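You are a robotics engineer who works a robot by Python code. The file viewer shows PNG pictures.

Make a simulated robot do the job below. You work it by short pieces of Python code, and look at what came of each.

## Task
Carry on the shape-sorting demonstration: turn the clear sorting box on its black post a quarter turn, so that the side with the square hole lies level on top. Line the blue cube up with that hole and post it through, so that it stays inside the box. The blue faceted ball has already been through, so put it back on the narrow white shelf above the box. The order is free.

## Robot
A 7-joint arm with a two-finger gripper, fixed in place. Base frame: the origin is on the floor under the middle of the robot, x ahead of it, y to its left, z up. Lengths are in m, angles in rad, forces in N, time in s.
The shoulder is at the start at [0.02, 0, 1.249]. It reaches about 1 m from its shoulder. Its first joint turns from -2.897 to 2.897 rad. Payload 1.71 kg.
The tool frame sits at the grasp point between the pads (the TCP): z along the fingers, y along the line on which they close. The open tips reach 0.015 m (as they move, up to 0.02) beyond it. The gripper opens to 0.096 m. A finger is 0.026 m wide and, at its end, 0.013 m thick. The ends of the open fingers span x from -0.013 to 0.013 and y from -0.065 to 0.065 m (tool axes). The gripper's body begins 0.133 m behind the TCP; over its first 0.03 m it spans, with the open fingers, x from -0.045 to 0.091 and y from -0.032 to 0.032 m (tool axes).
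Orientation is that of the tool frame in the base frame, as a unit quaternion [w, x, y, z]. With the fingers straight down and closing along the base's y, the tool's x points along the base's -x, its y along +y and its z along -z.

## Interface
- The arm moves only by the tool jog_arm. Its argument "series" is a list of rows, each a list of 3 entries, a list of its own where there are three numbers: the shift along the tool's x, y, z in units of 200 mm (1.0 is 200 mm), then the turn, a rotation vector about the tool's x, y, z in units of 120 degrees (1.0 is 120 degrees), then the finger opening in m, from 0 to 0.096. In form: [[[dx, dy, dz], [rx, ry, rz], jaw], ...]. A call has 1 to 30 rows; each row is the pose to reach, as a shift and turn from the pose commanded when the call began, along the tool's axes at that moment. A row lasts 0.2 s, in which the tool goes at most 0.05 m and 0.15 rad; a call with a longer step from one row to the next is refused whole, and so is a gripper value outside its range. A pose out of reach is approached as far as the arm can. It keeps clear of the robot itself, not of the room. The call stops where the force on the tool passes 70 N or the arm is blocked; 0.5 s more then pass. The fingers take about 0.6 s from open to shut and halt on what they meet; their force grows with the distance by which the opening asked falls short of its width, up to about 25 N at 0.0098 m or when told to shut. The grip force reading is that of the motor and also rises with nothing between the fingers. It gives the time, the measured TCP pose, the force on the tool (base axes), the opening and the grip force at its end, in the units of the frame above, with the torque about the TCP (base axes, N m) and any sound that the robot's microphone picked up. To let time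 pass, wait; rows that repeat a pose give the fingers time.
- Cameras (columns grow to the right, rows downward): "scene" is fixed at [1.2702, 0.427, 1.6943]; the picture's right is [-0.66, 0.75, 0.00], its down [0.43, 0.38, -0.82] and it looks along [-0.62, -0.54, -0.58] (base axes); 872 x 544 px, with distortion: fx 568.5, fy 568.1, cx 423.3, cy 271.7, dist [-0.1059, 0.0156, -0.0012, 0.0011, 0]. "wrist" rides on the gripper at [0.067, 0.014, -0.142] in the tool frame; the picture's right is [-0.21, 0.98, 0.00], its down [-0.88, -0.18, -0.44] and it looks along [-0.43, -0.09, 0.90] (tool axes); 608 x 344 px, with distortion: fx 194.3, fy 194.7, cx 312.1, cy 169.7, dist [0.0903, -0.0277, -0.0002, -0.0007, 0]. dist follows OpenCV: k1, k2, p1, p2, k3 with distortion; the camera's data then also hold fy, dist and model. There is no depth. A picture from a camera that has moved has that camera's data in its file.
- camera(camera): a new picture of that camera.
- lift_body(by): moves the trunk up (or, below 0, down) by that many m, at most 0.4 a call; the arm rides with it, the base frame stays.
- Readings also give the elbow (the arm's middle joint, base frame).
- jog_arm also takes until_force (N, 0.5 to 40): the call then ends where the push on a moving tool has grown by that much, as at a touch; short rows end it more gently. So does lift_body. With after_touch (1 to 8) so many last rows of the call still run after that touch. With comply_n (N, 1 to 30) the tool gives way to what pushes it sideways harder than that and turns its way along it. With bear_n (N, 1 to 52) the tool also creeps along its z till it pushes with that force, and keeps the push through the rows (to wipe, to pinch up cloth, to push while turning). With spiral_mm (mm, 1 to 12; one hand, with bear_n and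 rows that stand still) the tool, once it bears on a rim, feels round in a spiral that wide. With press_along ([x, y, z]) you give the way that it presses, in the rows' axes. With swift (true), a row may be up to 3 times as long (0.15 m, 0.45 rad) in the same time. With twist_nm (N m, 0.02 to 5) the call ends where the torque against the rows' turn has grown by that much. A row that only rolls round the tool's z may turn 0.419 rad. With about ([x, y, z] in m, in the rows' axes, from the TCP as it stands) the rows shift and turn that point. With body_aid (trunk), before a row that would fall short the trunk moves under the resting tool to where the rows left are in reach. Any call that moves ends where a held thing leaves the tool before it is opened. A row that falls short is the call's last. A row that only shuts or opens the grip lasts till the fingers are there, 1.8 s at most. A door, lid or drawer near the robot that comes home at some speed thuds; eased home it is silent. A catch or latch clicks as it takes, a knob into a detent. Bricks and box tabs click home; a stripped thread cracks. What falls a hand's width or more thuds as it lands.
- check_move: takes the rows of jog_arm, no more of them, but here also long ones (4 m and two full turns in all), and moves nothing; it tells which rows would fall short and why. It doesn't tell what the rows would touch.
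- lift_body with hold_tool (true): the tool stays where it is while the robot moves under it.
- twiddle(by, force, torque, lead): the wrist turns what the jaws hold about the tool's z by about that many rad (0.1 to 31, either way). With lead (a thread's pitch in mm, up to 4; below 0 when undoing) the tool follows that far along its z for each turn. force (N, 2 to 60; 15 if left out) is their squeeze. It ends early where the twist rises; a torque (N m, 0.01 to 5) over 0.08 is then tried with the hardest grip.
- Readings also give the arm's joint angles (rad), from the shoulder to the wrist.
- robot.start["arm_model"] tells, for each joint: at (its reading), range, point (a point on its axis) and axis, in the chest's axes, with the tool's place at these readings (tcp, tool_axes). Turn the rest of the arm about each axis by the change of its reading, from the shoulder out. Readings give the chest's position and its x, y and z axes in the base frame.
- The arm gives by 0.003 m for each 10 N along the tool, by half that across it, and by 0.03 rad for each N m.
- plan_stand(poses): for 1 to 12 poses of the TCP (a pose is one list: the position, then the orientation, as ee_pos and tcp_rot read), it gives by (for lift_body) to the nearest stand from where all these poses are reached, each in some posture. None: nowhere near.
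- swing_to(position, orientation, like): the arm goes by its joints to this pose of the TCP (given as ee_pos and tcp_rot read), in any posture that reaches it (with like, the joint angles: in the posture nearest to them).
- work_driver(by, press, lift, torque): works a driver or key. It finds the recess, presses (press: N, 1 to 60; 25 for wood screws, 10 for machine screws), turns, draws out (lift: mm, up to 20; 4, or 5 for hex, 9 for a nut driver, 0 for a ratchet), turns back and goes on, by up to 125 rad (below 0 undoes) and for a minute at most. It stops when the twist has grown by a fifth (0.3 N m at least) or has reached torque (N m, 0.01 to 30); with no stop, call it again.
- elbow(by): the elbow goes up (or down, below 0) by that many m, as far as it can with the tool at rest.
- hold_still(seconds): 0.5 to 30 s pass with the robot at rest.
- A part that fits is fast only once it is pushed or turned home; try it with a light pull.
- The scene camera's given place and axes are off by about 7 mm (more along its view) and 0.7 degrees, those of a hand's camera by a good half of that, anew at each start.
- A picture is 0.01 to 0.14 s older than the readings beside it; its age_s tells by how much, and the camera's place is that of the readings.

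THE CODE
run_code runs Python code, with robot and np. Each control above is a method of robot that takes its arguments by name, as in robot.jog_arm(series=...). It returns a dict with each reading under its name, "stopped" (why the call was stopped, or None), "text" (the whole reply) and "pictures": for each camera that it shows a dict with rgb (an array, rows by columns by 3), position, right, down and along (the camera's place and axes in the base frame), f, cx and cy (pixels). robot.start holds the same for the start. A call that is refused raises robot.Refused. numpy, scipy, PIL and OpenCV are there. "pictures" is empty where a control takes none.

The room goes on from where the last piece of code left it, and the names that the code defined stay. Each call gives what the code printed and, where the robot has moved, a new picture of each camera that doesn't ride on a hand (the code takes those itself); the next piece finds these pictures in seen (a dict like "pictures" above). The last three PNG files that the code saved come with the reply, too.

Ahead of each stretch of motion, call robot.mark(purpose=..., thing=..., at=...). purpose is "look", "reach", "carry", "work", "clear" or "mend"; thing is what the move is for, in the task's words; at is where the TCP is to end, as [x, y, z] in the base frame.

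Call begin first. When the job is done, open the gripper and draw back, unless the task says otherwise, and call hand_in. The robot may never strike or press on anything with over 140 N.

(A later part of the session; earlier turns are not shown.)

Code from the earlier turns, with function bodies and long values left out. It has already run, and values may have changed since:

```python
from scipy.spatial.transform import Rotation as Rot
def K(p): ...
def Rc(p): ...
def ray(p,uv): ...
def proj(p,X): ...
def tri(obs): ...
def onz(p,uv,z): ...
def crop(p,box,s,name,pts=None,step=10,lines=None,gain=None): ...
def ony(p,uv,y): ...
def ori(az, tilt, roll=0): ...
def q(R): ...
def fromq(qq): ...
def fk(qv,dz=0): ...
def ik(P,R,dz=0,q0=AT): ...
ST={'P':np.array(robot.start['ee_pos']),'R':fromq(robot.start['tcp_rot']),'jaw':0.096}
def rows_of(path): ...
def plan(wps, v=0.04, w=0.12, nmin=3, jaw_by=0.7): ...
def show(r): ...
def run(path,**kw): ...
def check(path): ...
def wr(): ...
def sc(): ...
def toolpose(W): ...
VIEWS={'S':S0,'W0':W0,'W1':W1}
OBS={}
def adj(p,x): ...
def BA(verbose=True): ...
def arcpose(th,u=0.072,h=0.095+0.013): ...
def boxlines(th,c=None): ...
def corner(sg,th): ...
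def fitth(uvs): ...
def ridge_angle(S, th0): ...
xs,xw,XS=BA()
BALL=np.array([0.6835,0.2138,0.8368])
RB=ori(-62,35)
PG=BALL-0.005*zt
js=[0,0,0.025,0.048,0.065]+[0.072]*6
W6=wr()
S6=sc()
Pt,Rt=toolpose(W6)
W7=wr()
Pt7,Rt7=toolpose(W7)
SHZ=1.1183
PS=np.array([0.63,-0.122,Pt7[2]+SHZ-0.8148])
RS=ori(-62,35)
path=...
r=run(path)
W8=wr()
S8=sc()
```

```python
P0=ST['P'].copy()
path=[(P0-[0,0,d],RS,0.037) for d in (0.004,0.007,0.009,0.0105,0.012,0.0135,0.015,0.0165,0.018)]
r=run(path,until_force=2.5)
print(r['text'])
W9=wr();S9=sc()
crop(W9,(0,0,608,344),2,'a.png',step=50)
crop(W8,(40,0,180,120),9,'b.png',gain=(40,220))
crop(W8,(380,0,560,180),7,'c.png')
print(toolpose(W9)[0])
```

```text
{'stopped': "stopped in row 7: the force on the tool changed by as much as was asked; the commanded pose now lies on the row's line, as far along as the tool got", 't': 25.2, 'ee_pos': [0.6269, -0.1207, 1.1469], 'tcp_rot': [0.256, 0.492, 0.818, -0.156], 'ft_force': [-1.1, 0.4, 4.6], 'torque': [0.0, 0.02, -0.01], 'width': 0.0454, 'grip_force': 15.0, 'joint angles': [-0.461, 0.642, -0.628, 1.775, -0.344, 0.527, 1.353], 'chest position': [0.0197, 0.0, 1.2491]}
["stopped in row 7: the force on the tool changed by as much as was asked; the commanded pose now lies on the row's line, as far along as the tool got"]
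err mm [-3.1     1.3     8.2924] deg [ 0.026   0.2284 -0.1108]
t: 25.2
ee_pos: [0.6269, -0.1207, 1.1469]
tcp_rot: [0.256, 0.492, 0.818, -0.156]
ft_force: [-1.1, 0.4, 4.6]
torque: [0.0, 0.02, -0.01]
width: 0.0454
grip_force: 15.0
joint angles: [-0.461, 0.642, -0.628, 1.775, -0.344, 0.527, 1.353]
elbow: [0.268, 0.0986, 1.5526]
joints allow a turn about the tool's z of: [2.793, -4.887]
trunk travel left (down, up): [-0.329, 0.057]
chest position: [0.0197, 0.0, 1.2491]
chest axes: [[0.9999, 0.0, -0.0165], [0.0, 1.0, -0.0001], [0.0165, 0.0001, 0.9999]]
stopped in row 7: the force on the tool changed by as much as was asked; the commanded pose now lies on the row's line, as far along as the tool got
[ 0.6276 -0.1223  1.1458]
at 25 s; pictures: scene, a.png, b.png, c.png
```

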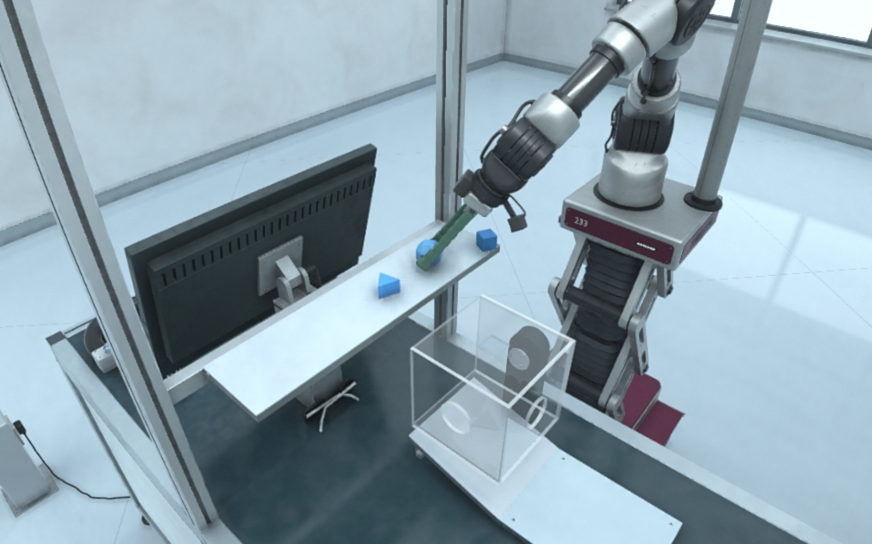

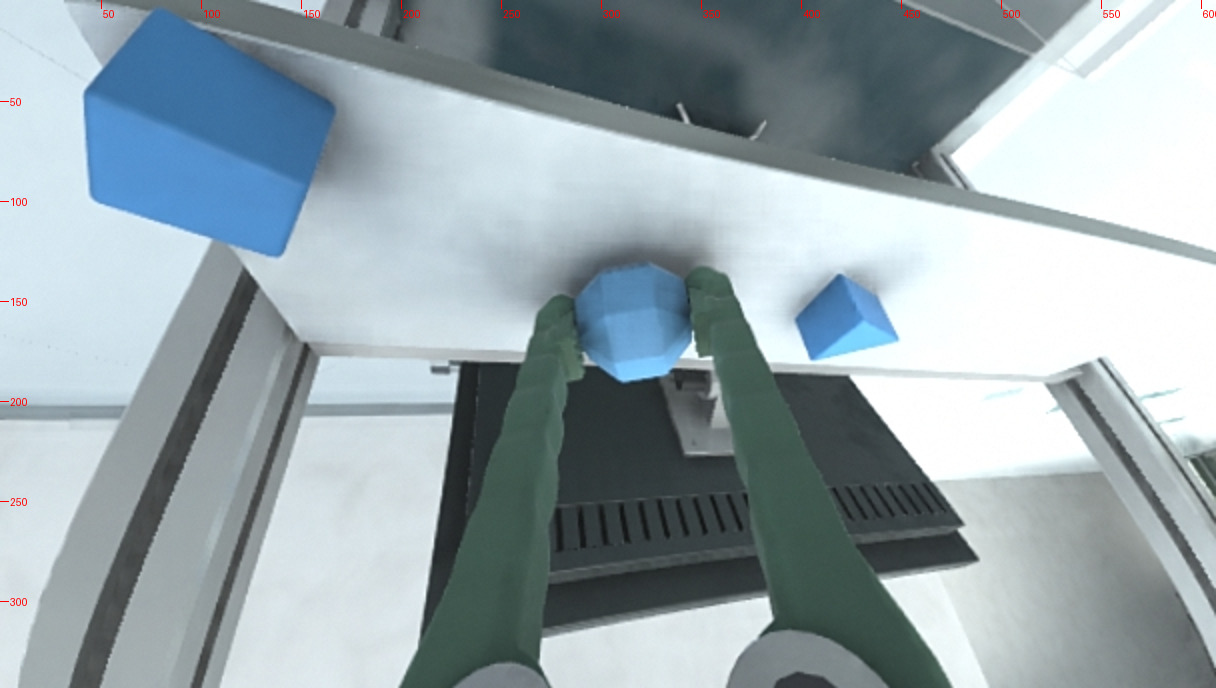

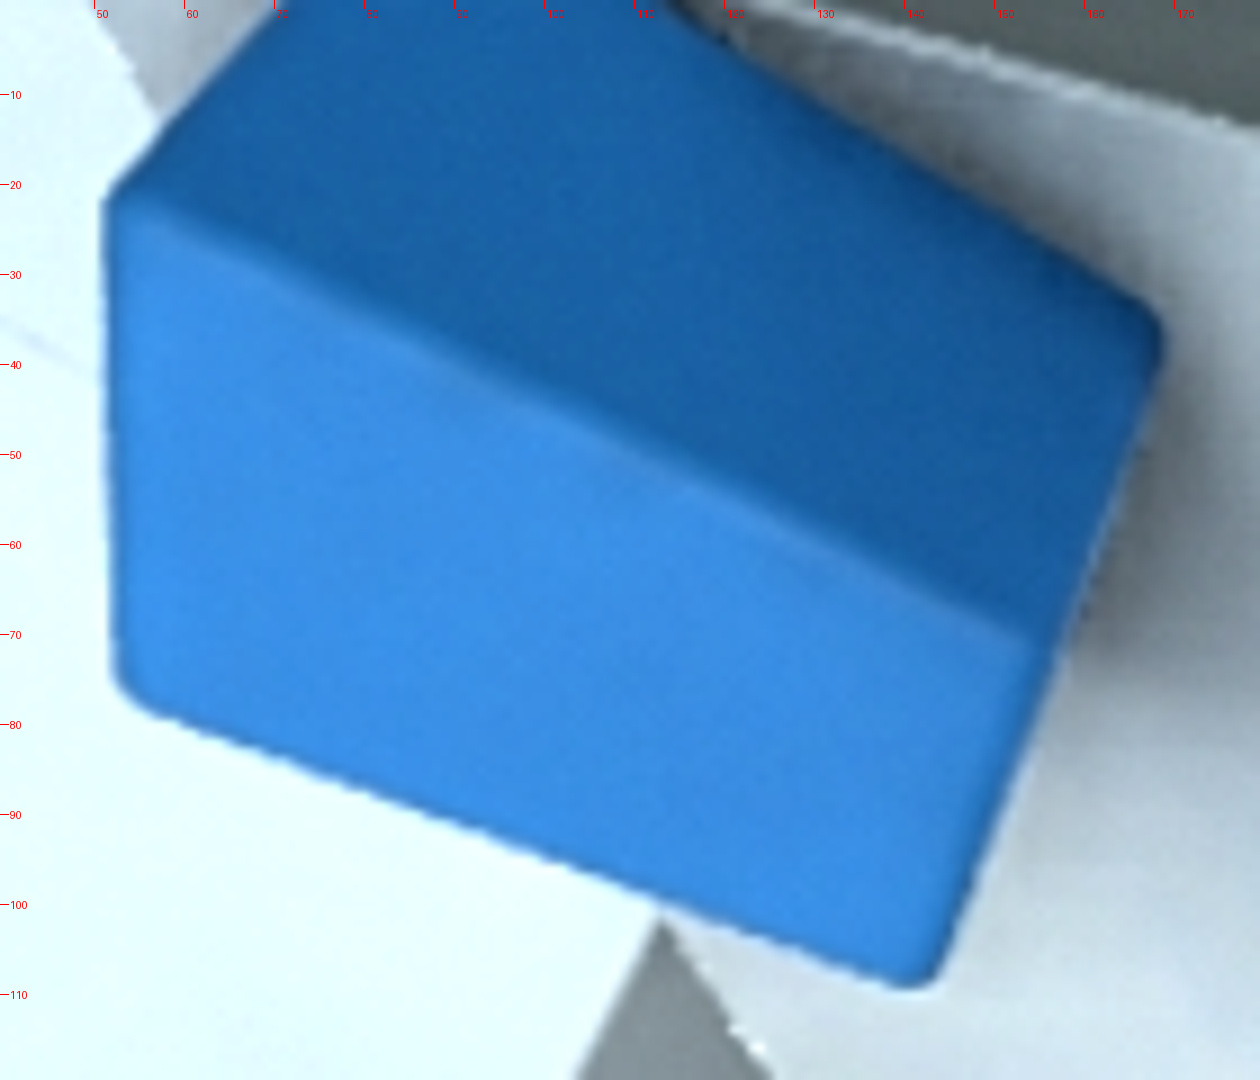

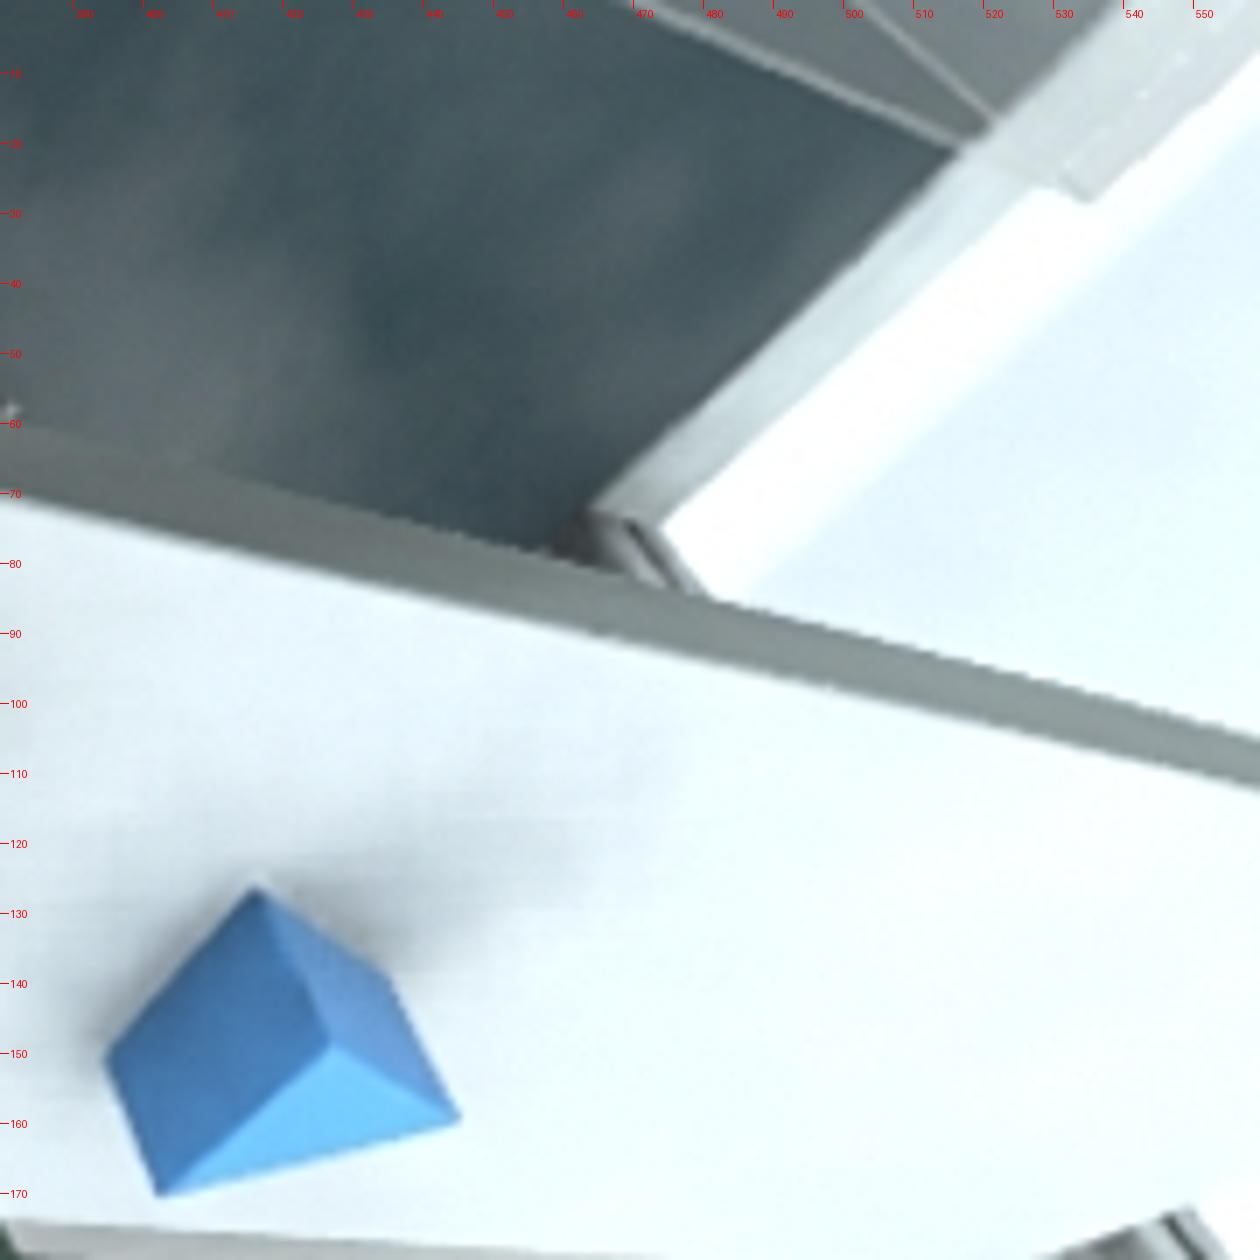

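```python
ST.update(P=np.array([0.63,-0.122,1.1455]),R=RS)
VIEWS.update(W8=W8,W6=W6)
for k,uv in {'cube top C':(50.7,20.5),'cube top B':(52.3,77.3),'cube top A2':(142.8,110.8),'cube top D':(157.2,72),'tri a':(427,148.3),'tri b':(445.8,159.6),'tri c':(402.3,170.7),'top far -y':(535,29)}.items(): OBS[k]['W8']=uv
for k,uv in {'screw near':(232.8,141),'screw far':(393.3,156.3),'ball t1':(307.3,180),'ball t2':(332.3,176.3),'ball t3':(333.8,185.8),'ball t4':(311,189.7)}.items(): OBS[k]['W6']=uv
xs,xw,XS=BA()
Cc=np.array([XS['cube top '+k] for k in('B','A2','D','C')]);print(Cc.mean(0))
for i in range(4):
    d=Cc[(i+1)%4]-Cc[i];print(np.linalg.norm(d),(np.degrees(np.arctan2(d[1],d[0]))+45)%90-45)
def cubelines(c,R,a=0.015):
    import itertools
    V=list(itertools.product((-1,1),repeat=3));L=[]
    for u in V:
        for v in V:
            if u<v and sum(x!=y for x,y in zip(u,v))==1: L.append(c+R.apply(a*np.linspace(u,v,6)))
    return L
crop(W9,(30,0,180,140),8,'b.png',lines=[proj(adj(W9,xw),l) for l in cubelines(Cc.mean(0)-[0,0,0.015],Rot.from_euler('z',-26,degrees=True))])
```

```text
scene [  1.7004  -2.1152 -11.3561] [ 0.0238  0.2894 -0.183 ] wrist [-1.4256  4.4195  0.0612] [0.4222 0.2169 0.1105] sd [1.4445 1.5928 1.3812] [0.1079 0.1253 0.0984] cost 26.727750086539913
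top near -y [ 0.6014 -0.0246  1.0841] [1.3 1.5 2.1] {'S': [0.2, -0.7], 'W0': [-0.5, 0.1], 'W1': [0.4, -0.4]}
top near +y [0.601  0.1658 1.0842] [1.3 1.2 2.1] {'S': [-0.4, -0.3], 'W0': [0.2, -0.3], 'W1': [0.1, -0.1]}
top far -y [ 0.7888 -0.0247  1.083 ] [1.5 1.3 2. ] {'S': [0.8, 0.7], 'W0': [-0.1, -0.8], 'W8': [0.1, 0.5]}
top far +y [0.791  0.1656 1.085 ] [1.4 1.3 1.9] {'S': [0.3, 0.2], 'W0': [0.0, -0.0], 'W1': [-0.1, 0.3]}
ball [0.6842 0.2143 0.8377] [1.5 1.4 2.3] {'S': [-0.2, -0.0], 'W0': [0.2, 0.1], 'W1': [-0.1, -0.1]}
sq [ 0.6957 -0.0216  0.9897] [1.7 1.6 2.5] {'S': [-0.1, -0.0], 'W0': [0.1, -0.1]}
farhole [0.7896 0.071  0.9907] [1.4 1.5 2. ] {'S': [0.3, 0.4], 'W0': [-0.0, 0.2], 'W1': [-0.3, 0.4]}
shelf near +y top [ 0.4927 -0.0633  1.1192] [1.3 1.4 2.1] {'S': [0.2, 0.3], 'W0': [-0.4, 0.4], 'W1': [-0.1, -0.0]}
screw near [0.6168 0.197  0.8151] [1.2 1.4 1.8] {'S': [0.2, 0.3], 'W0': [0.3, 0.4], 'W1': [0.2, 0.4], 'W2': [-0.0, 0.1], 'W3': [-0.0, -0.0], 'W6': [-0.3, 0.0]}
screw far [0.7817 0.1968 0.8153] [1.4 1.4 1.8] {'S': [-0.3, -0.1], 'W0': [0.1, -0.2], 'W1': [-0.2, -0.1], 'W2': [0.5, 0.2], 'W3': [0.2, -0.4], 'W6': [-0.2, 0.2]}
screw near2 [0.6169 0.4101 0.8143] [2.2 1.7 2.9] {'S': [0.0, 0.0], 'W0': [-0.0, 0.0]}
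board corner [0.602  0.4252 0.8127] [2.2 1.7 2.9] {'S': [0.2, 0.0], 'W0': [-0.3, 0.1]}
cube top A2 [ 0.5235 -0.0985  1.15  ] [1.2 1.3 2. ] {'S': [-0.5, -0.3], 'W0': [0.2, 0.3], 'W1': [0.1, -0.1], 'W8': [-0.1, -0.1]}
cube top B [ 0.4977 -0.0844  1.1507] [1.3 1.2 2. ] {'S': [0.0, -0.1], 'W0': [-0.1, -0.1], 'W1': [0.3, 0.0], 'W8': [-0.1, 0.0]}
cube top C [ 0.5103 -0.0589  1.15  ] [1.2 1.1 2. ] {'S': [0.2, 0.2], 'W0': [-0.0, -0.2], 'W1': [-0.6, 0.2], 'W8': [0.2, -0.1]}
shelf far +y [ 1.0494 -0.0631  1.1188] [1.5 1.7 1.8] {'S': [-0.2, -0.3], 'W0': [0.5, 0.1], 'W1': [0.0, -0.4]}
cube top D [ 0.537  -0.0721  1.1501] [1.2 1.3 2. ] {'S': [-1.0, 0.0], 'W1': [0.3, 0.3], 'W8': [-0.2, -0.1]}
tri a [ 0.7279 -0.1028  1.1482] [1.3 1.3 1.8] {'S': [0.1, -0.0], 'W1': [0.3, 0.1], 'W8': [-0.1, -0.1]}
tri b [ 0.7653 -0.1165  1.1486] [1.3 1.3 1.8] {'S': [0.2, -0.0], 'W1': [0.3, -0.2], 'W8': [-0.1, 0.2]}
tri c [ 0.7348 -0.1422  1.1486] [1.3 1.4 1.8] {'S': [-0.1, -0.1], 'W1': [-0.1, 0.0], 'W8': [0.1, -0.1]}
ball t1 [0.6709 0.2182 0.8596] [1.3 1.3 1.7] {'W1': [0.2, 0.0], 'W2': [-0.0, 0.1], 'W3': [0.0, 0.1], 'S': [0.2, 0.5], 'W6': [-0.3, 0.1]}
ball t2 [0.6879 0.2263 0.8597] [1.3 1.3 1.7] {'W1': [0.0, -0.1], 'W2': [-0.5, 0.2], 'W3': [0.2, 0.0], 'S': [0.1, 0.1], 'W6': [0.1, -0.0]}
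ball t3 [0.6967 0.2094 0.8593] [1.3 1.3 1.7] {'W1': [0.2, -0.3], 'W2': [-0.1, -0.2], 'W3': [-0.2, 0.1], 'S': [-0.4, -0.5], 'W6': [0.3, -0.1]}
ball t4 [0.6795 0.2011 0.8596] [1.3 1.3 1.7] {'W1': [0.1, -0.0], 'W2': [-0.1, -0.1], 'W3': [-0.0, 0.0], 'S': [-0.1, -0.2], 'W6': [0.1, -0.0]}
[ 0.5171 -0.0785  1.1502]
0.029458957773339137 -28.607727775369707
0.029685893402355352 -26.93909503103683
0.02979225266117186 -26.279717682728545
0.028496913454221912 -26.23388573566109
at 25 s; pictures: b.png
```

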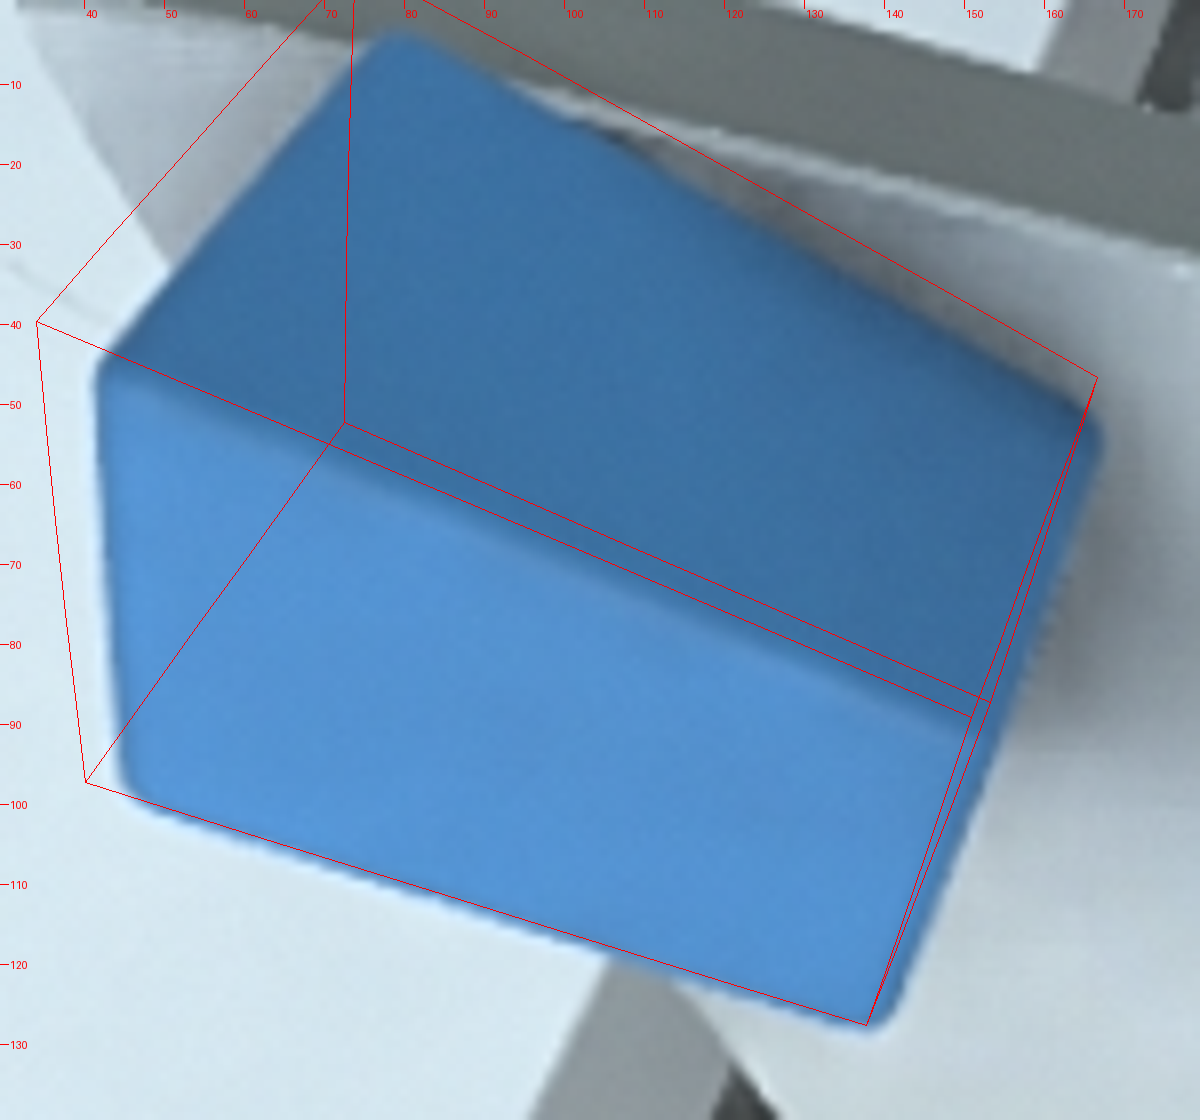

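```python
OFF=np.array([0.0024,0.0006,0.0])
CT=np.array([0.5171,-0.0785,1.1502]);RC=ori(-27,0)
P0=ST['P'].copy();zt=RS.apply([0,0,1])
robot.mark(purpose='clear',thing='blue faceted ball',at=P0.tolist())
r=run([(P0,RS,0.068)])
PA=CT+OFF+[0,0,0.035]
path=plan([(P0-0.035*zt+[0,0,0.03],ori(-61,32),0.068),([0.545,-0.085,1.215],ori(-36,8),0.06),(PA,RC,0.058)],v=0.028,w=0.11)
check(path)
robot.mark(purpose='reach',thing='blue cube',at=(CT+[0,0,0.001]).tolist())
r=run(path)
W10=wr();S10=sc()
Rcube=Rot.from_euler('z',-27,degrees=True)
crop(W10,(0,0,608,344),2,'a.png',step=50,lines=[proj(adj(W10,xw),l) for l in boxlines(90,np.array([0.696,0.0705,0.9895]))])
crop(W10,(250,90,390,200),9,'b.png',lines=[proj(adj(W10,xw),l) for l in cubelines(CT-[0,0,0.015],Rcube)])
crop(S10,(360,150,560,320),6,'c.png')
print(toolpose(W10))
```

```text
{'stopped': None, 't': 26.1, 'ee_pos': [0.6265, -0.1223, 1.1438], 'tcp_rot': [0.256, 0.492, 0.818, -0.156], 'ft_force': [0.7, 0.3, -0.8], 'torque': [-0.01, 0.01, 0.0], 'width': 0.0682, 'grip_force': 0.0, 'joint angles': [-0.459, 0.642, -0.628, 1.777, -0.342, 0.525, 1.353], 'chest position': [0.0199, -0.0001, 1.2491]}
['mean force: [0.13, -0.35, 1.21]']
err mm [-3.5 -0.3 -1.7] deg [ 0.026   0.2284 -0.1108]
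13 every row is in reach
{'stopped': None, 't': 29.2, 'ee_pos': [0.5175, -0.0778, 1.1844], 'tcp_rot': [0.0, 0.234, 0.972, 0.002], 'ft_force': [0.5, 0.1, 0.4], 'torque': [0.02, -0.06, -0.03], 'width': 0.0594, 'grip_force': 0.1, 'joint angles': [0.051, 0.372, -0.145, 1.813, 0.073, 0.942, 0.244], 'chest position': [0.0198, -0.0001, 1.2491]}
err mm [-2.   0.1 -0.8] deg [ 0.2229 -0.0535 -0.0717]
(array([ 0.5177, -0.079 ,  1.1835]), array([[-0.8909,  0.4541,  0.002 ],
       [ 0.4542,  0.8909,  0.0043],
       [ 0.0002,  0.0048, -1.    ]]))
at 29 s; pictures: scene, a.png, b.png, c.png
```

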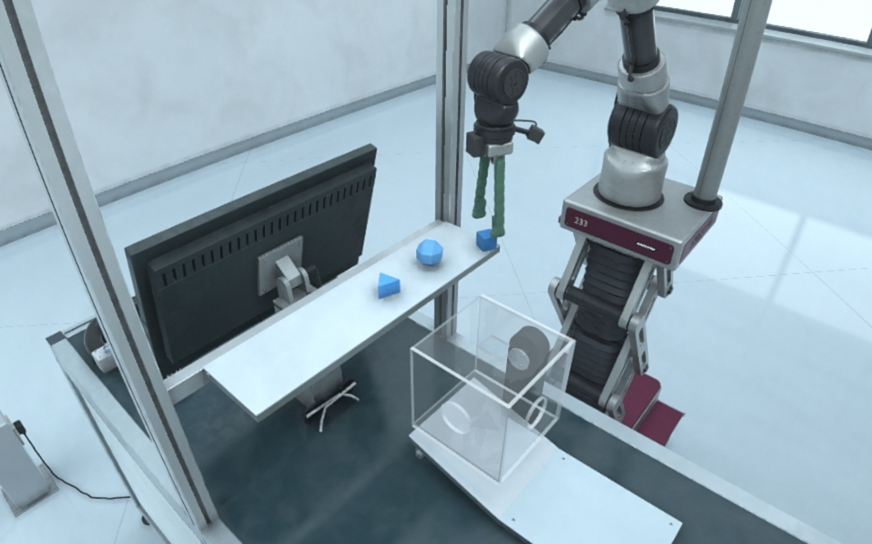

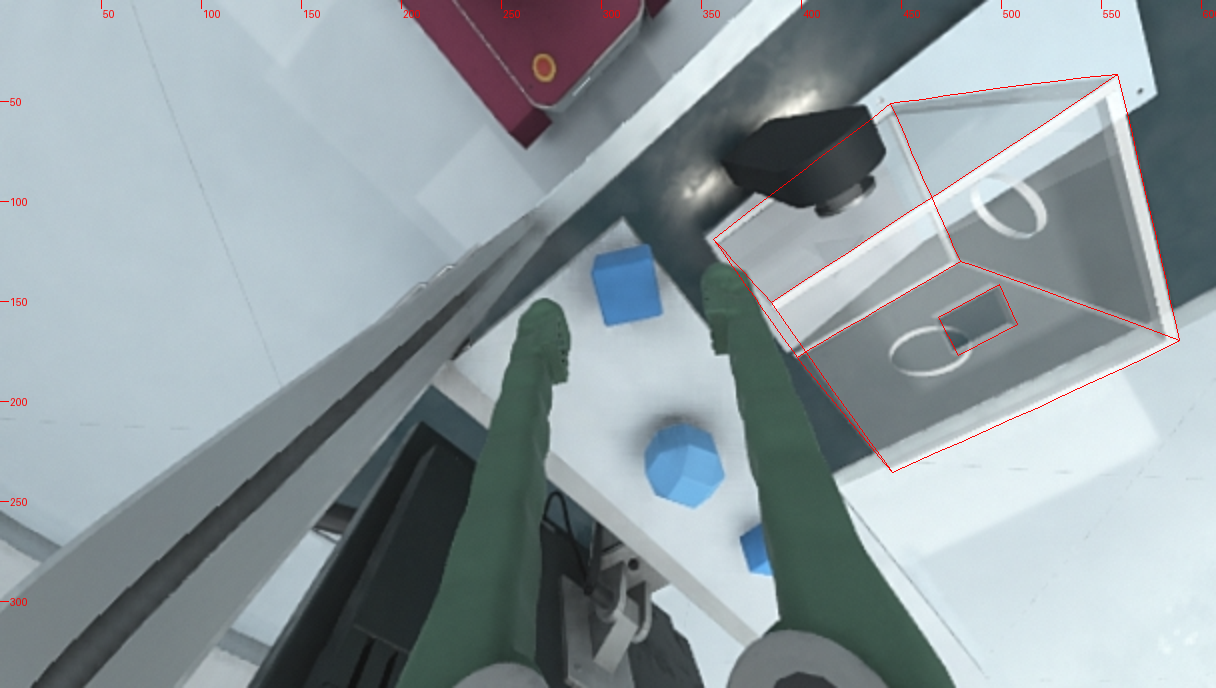

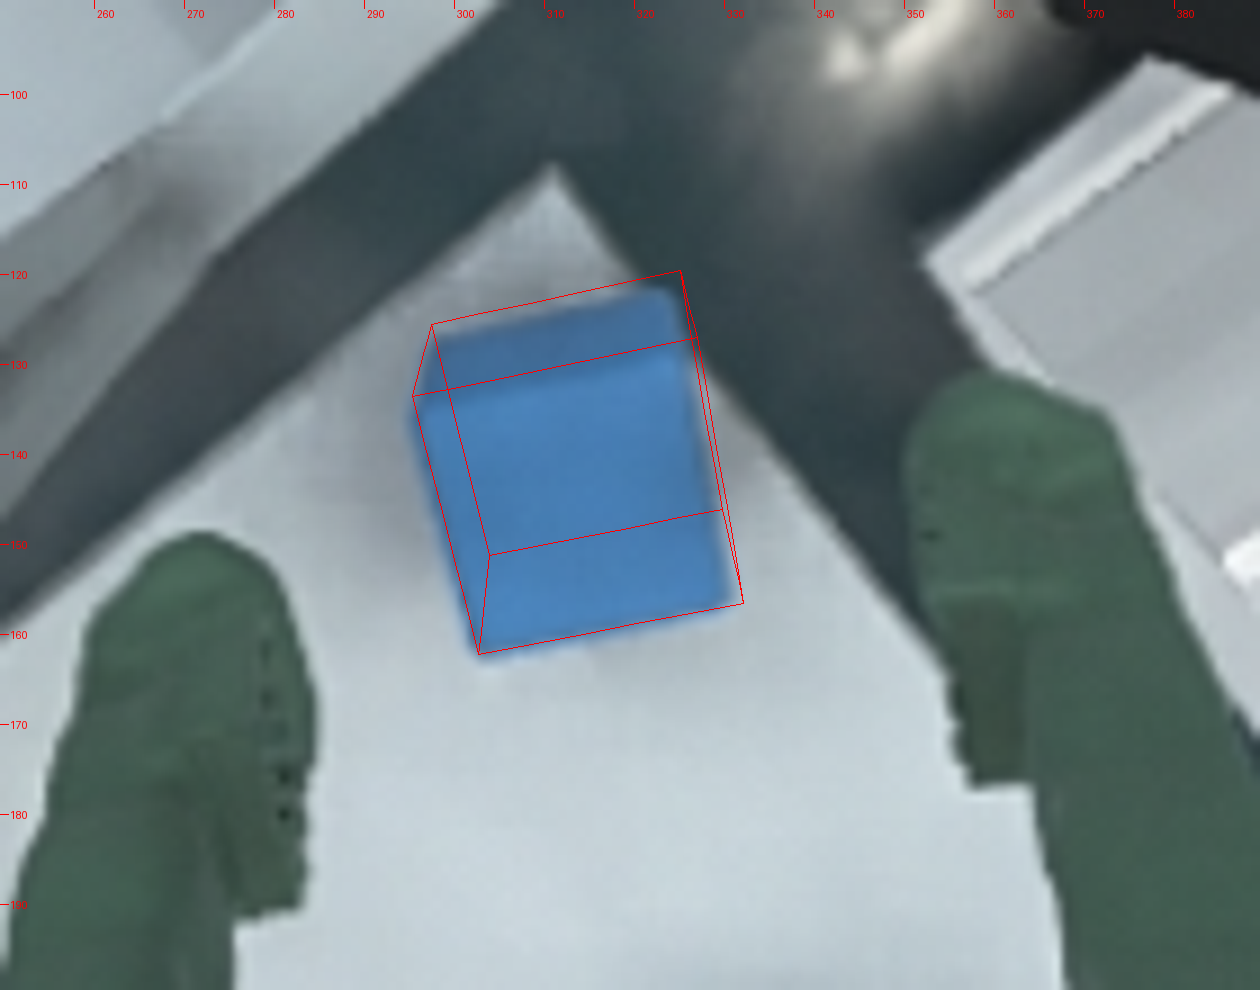

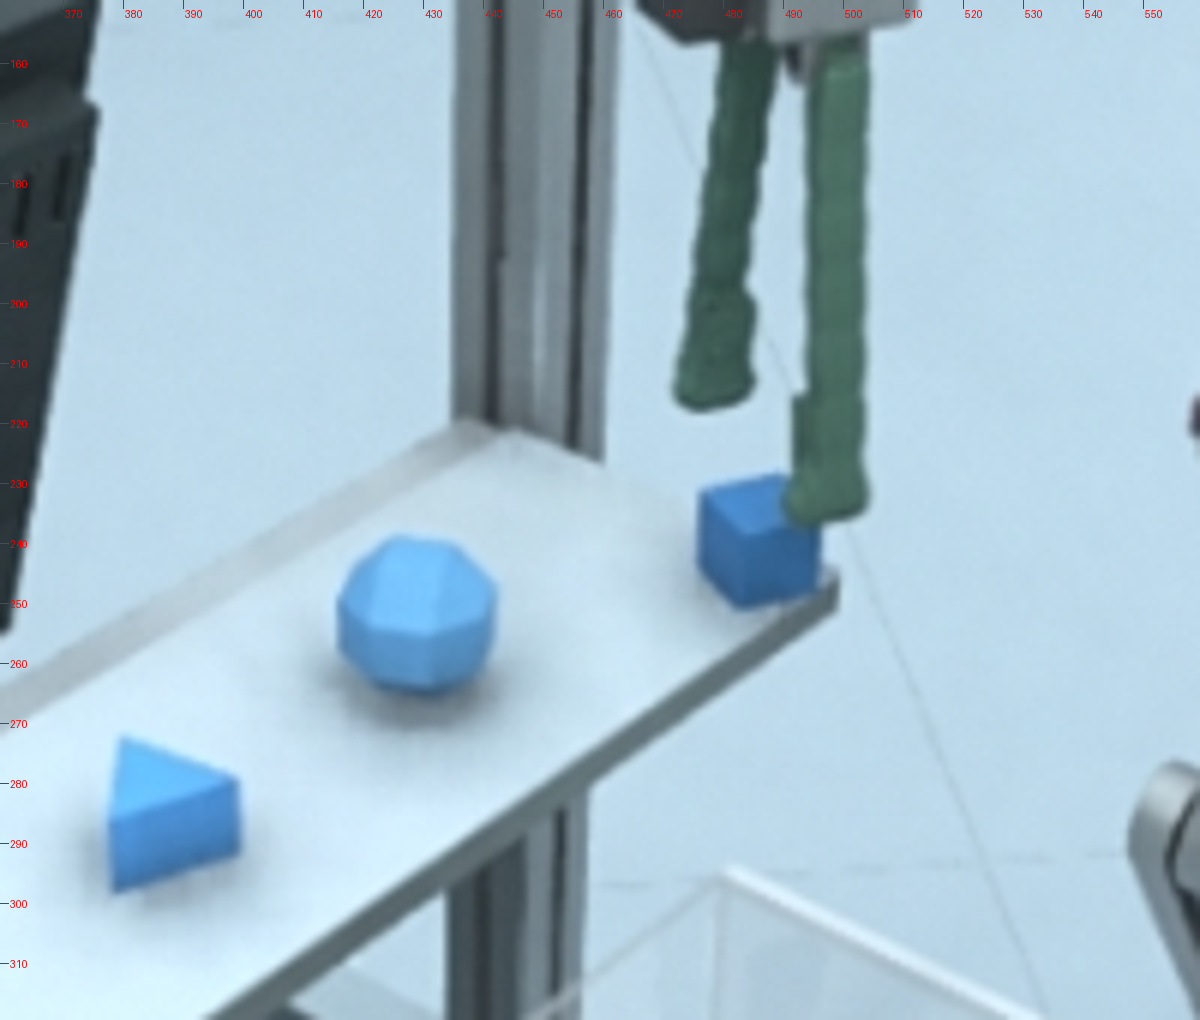

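```python
PC=CT+OFF+[0.0,-0.0005,0.0025]
path=plan([(PC,RC,0.05)],v=0.012)
r=run(path)
W11=wr()
r=run([(PC,RC,0.020)])
W12=wr();S12=sc()
crop(W11,(250,100,390,210),9,'a.png',lines=[proj(adj(W11,xw),l) for l in cubelines(CT-[0,0,0.015],Rcube)])
crop(W12,(250,100,390,210),9,'b.png',lines=[proj(adj(W12,xw),l) for l in cubelines(CT-[0,0,0.015],Rcube)])
crop(S12,(450,200,530,270),14,'c.png')
print(toolpose(W12))
```

```text
{'stopped': None, 't': 30.3, 'ee_pos': [0.5167, -0.0785, 1.152], 'tcp_rot': [-0.001, 0.234, 0.972, 0.002], 'ft_force': [-0.4, -0.6, 0.6], 'torque': [0.02, 0.02, 0.0], 'width': 0.0511, 'grip_force': 0.1, 'joint angles': [0.058, 0.414, -0.14, 1.852, 0.082, 0.866, 0.234], 'chest position': [0.0198, -0.0001, 1.2491]}
err mm [-2.8 -0.1 -0.7] deg [ 0.2497  0.0579 -0.0717]
{'stopped': None, 't': 31.3, 'ee_pos': [0.517, -0.0784, 1.152], 'tcp_rot': [-0.002, 0.234, 0.972, 0.002], 'ft_force': [-0.8, -0.1, -0.5], 'torque': [-0.01, -0.03, 0.02], 'width': 0.0299, 'grip_force': 21.1, 'joint angles': [0.058, 0.415, -0.14, 1.85, 0.082, 0.867, 0.234], 'chest position': [0.0199, -0.0001, 1.2491]}
['mean force: [-0.02, 0.07, 0.06]']
err mm [-2.5  0.  -0.7] deg [ 0.2764  0.1694 -0.0717]
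(array([ 0.5176, -0.0772,  1.1513]), array([[-0.8907,  0.4545, -0.0011],
       [ 0.4545,  0.8907,  0.0071],
       [ 0.0042,  0.0058, -1.    ]]))
at 31 s; pictures: scene, a.png, b.png, c.png
```

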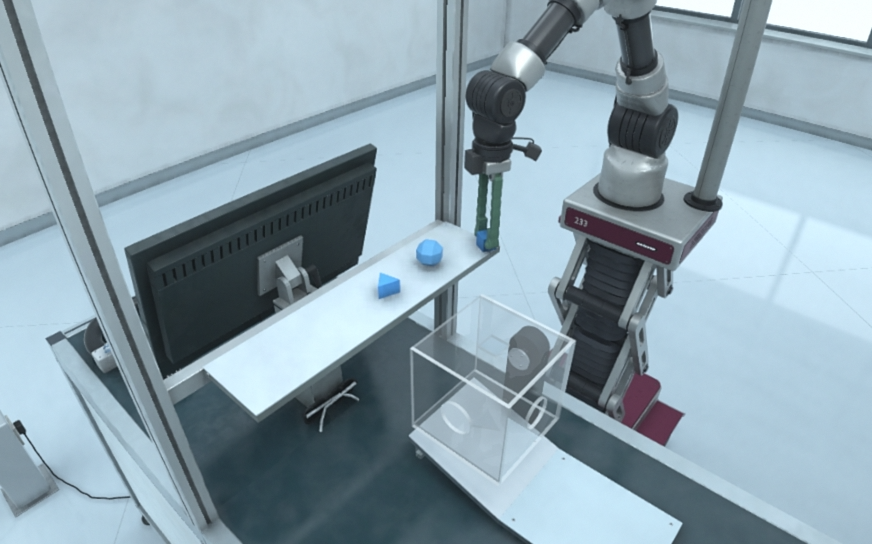

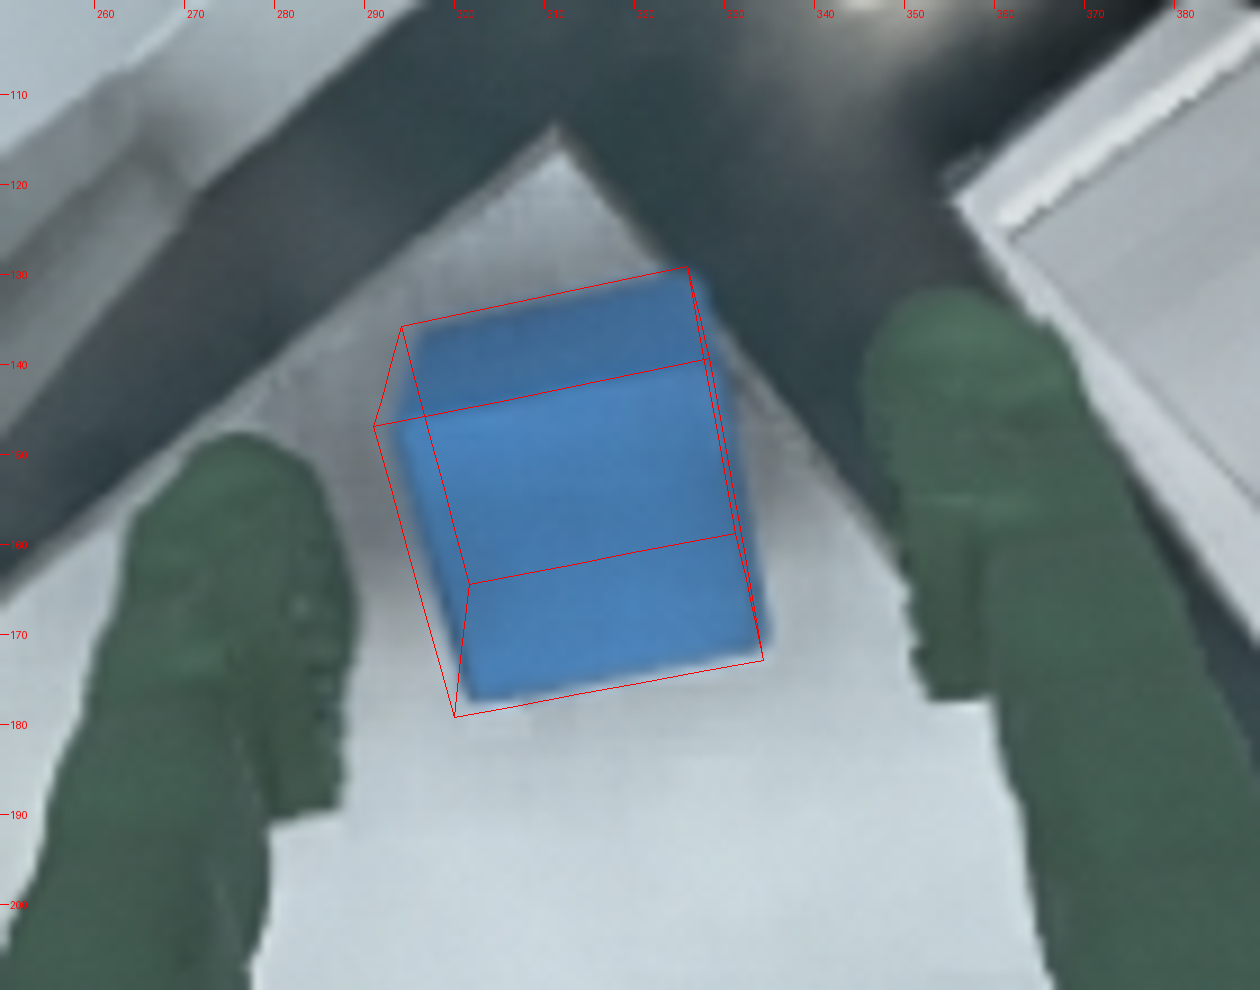

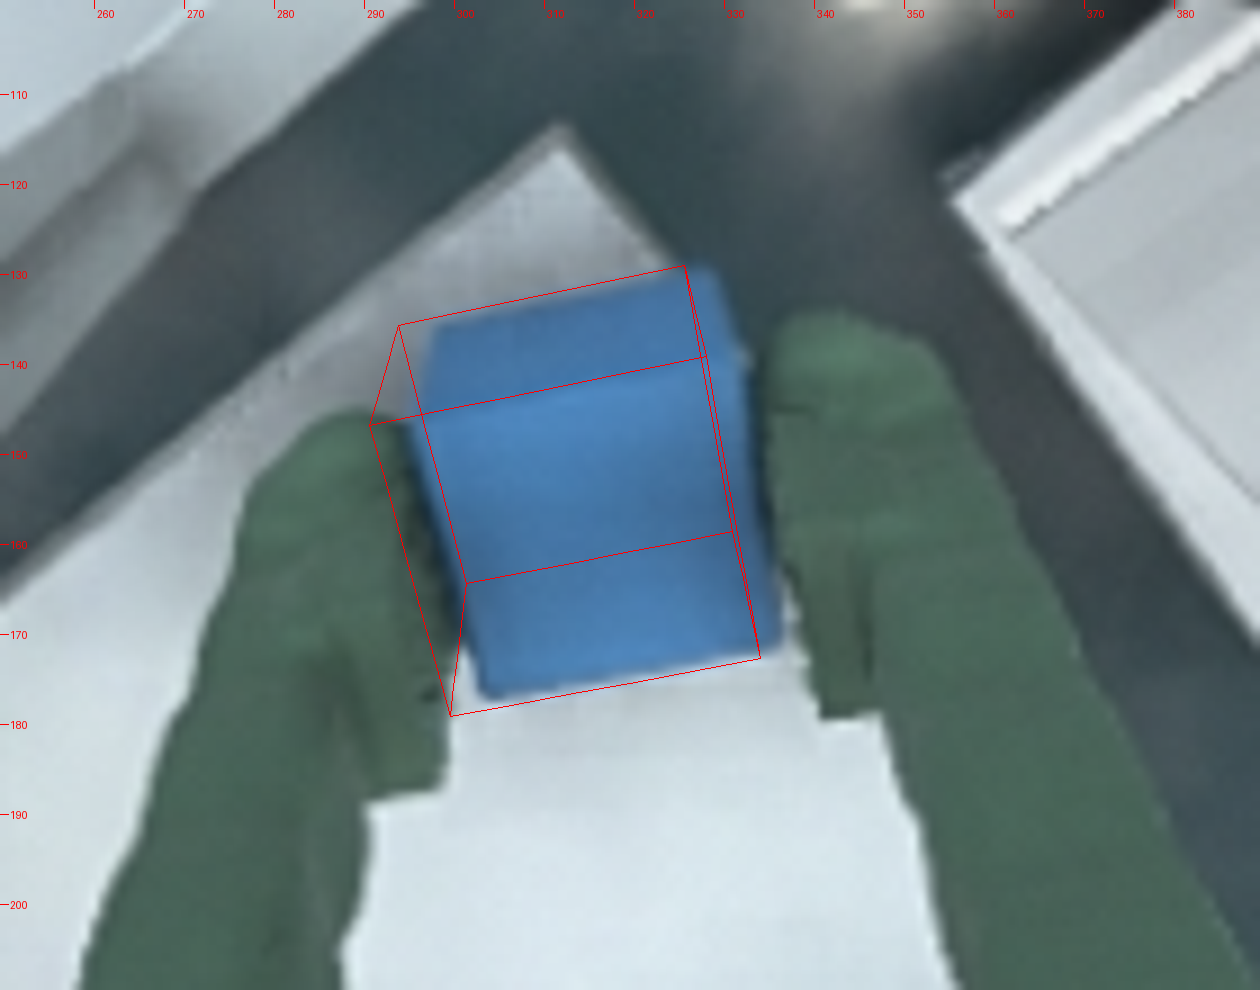

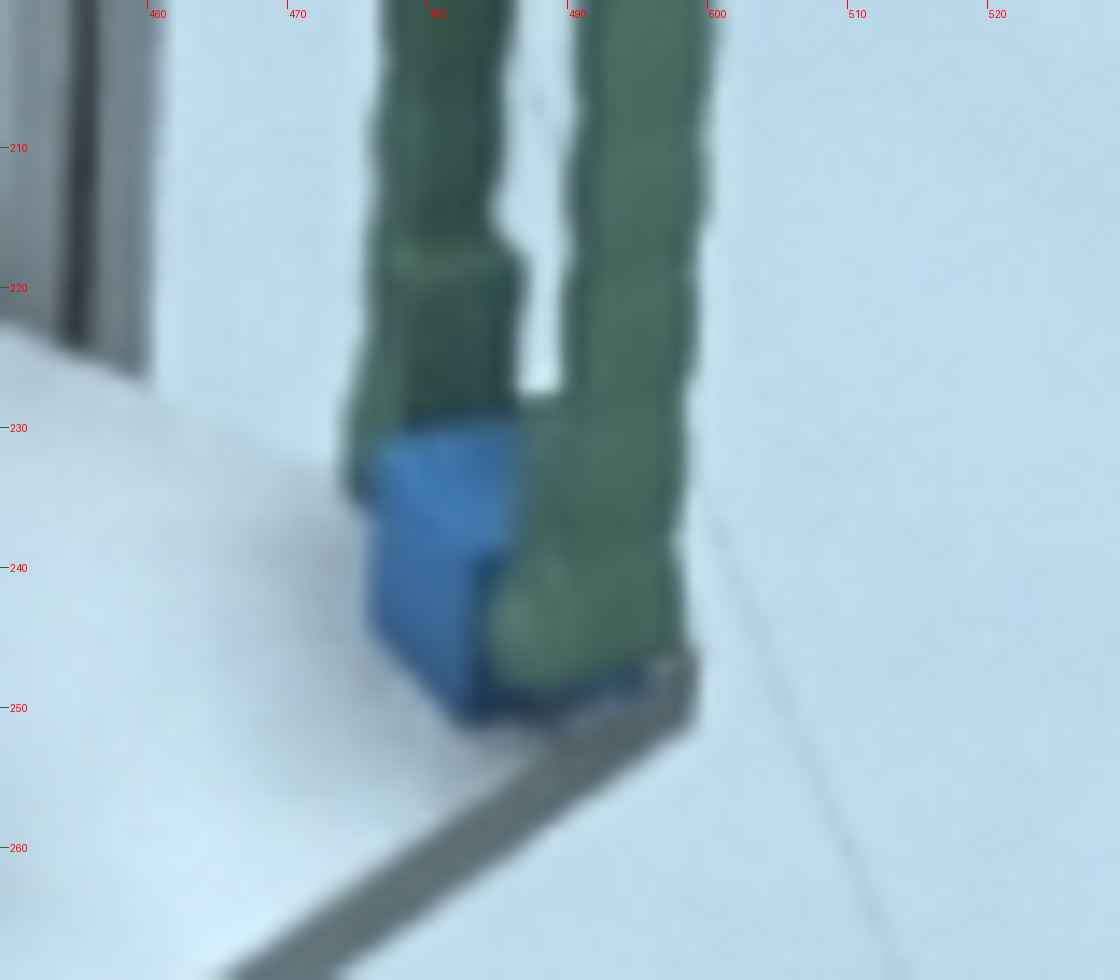

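```python
HOLE=np.array([0.696,0.0705,1.0845]);RH=ori(0,0)
PH=HOLE+OFF+[0,0,0.032+0.025]
path=plan([(PC+[0.004,0.006,0.028],ori(-26,0),0.02),([0.665,0.05,1.172],ori(-3,0),0.02),(PH,RH,0.02)],v=0.028)
check(path)
robot.mark(purpose='carry',thing='blue cube',at=(HOLE+[0,0,0.024]).tolist())
r=run(path)
W13=wr();S13=sc()
Pt,Rt=toolpose(W13);print(Pt,Rt)
BC=np.array([0.696,0.0705,0.9895])
crop(W13,(0,0,608,344),2,'a.png',step=50,lines=[proj(adj(W13,xw),l) for l in boxlines(90,BC)])
crop(W13,(265,100,365,190),12,'b.png')
crop(S13,(455,285,535,370),12,'c.png')
```

```text
13 every row is in reach
{'stopped': None, 't': 34.3, 'ee_pos': [0.695, 0.07, 1.1402], 'tcp_rot': [-0.001, -0.001, 1.0, 0.001], 'ft_force': [-0.4, -0.5, -0.9], 'torque': [-0.01, 0.0, -0.01], 'width': 0.0299, 'grip_force': 20.8, 'joint angles': [-0.108, 0.843, -0.003, 1.079, 0.003, 1.204, 0.103], 'chest position': [0.0201, -0.0001, 1.2491]}
err mm [-3.4 -1.1 -1.3] deg [0.1146 0.1146 0.1146]
[0.6957 0.0691 1.14  ] [[-1.     -0.0032 -0.0031]
 [-0.0032  1.      0.0016]
 [ 0.0031  0.0016 -1.    ]]
at 34 s; pictures: scene, a.png, b.png, c.png
```

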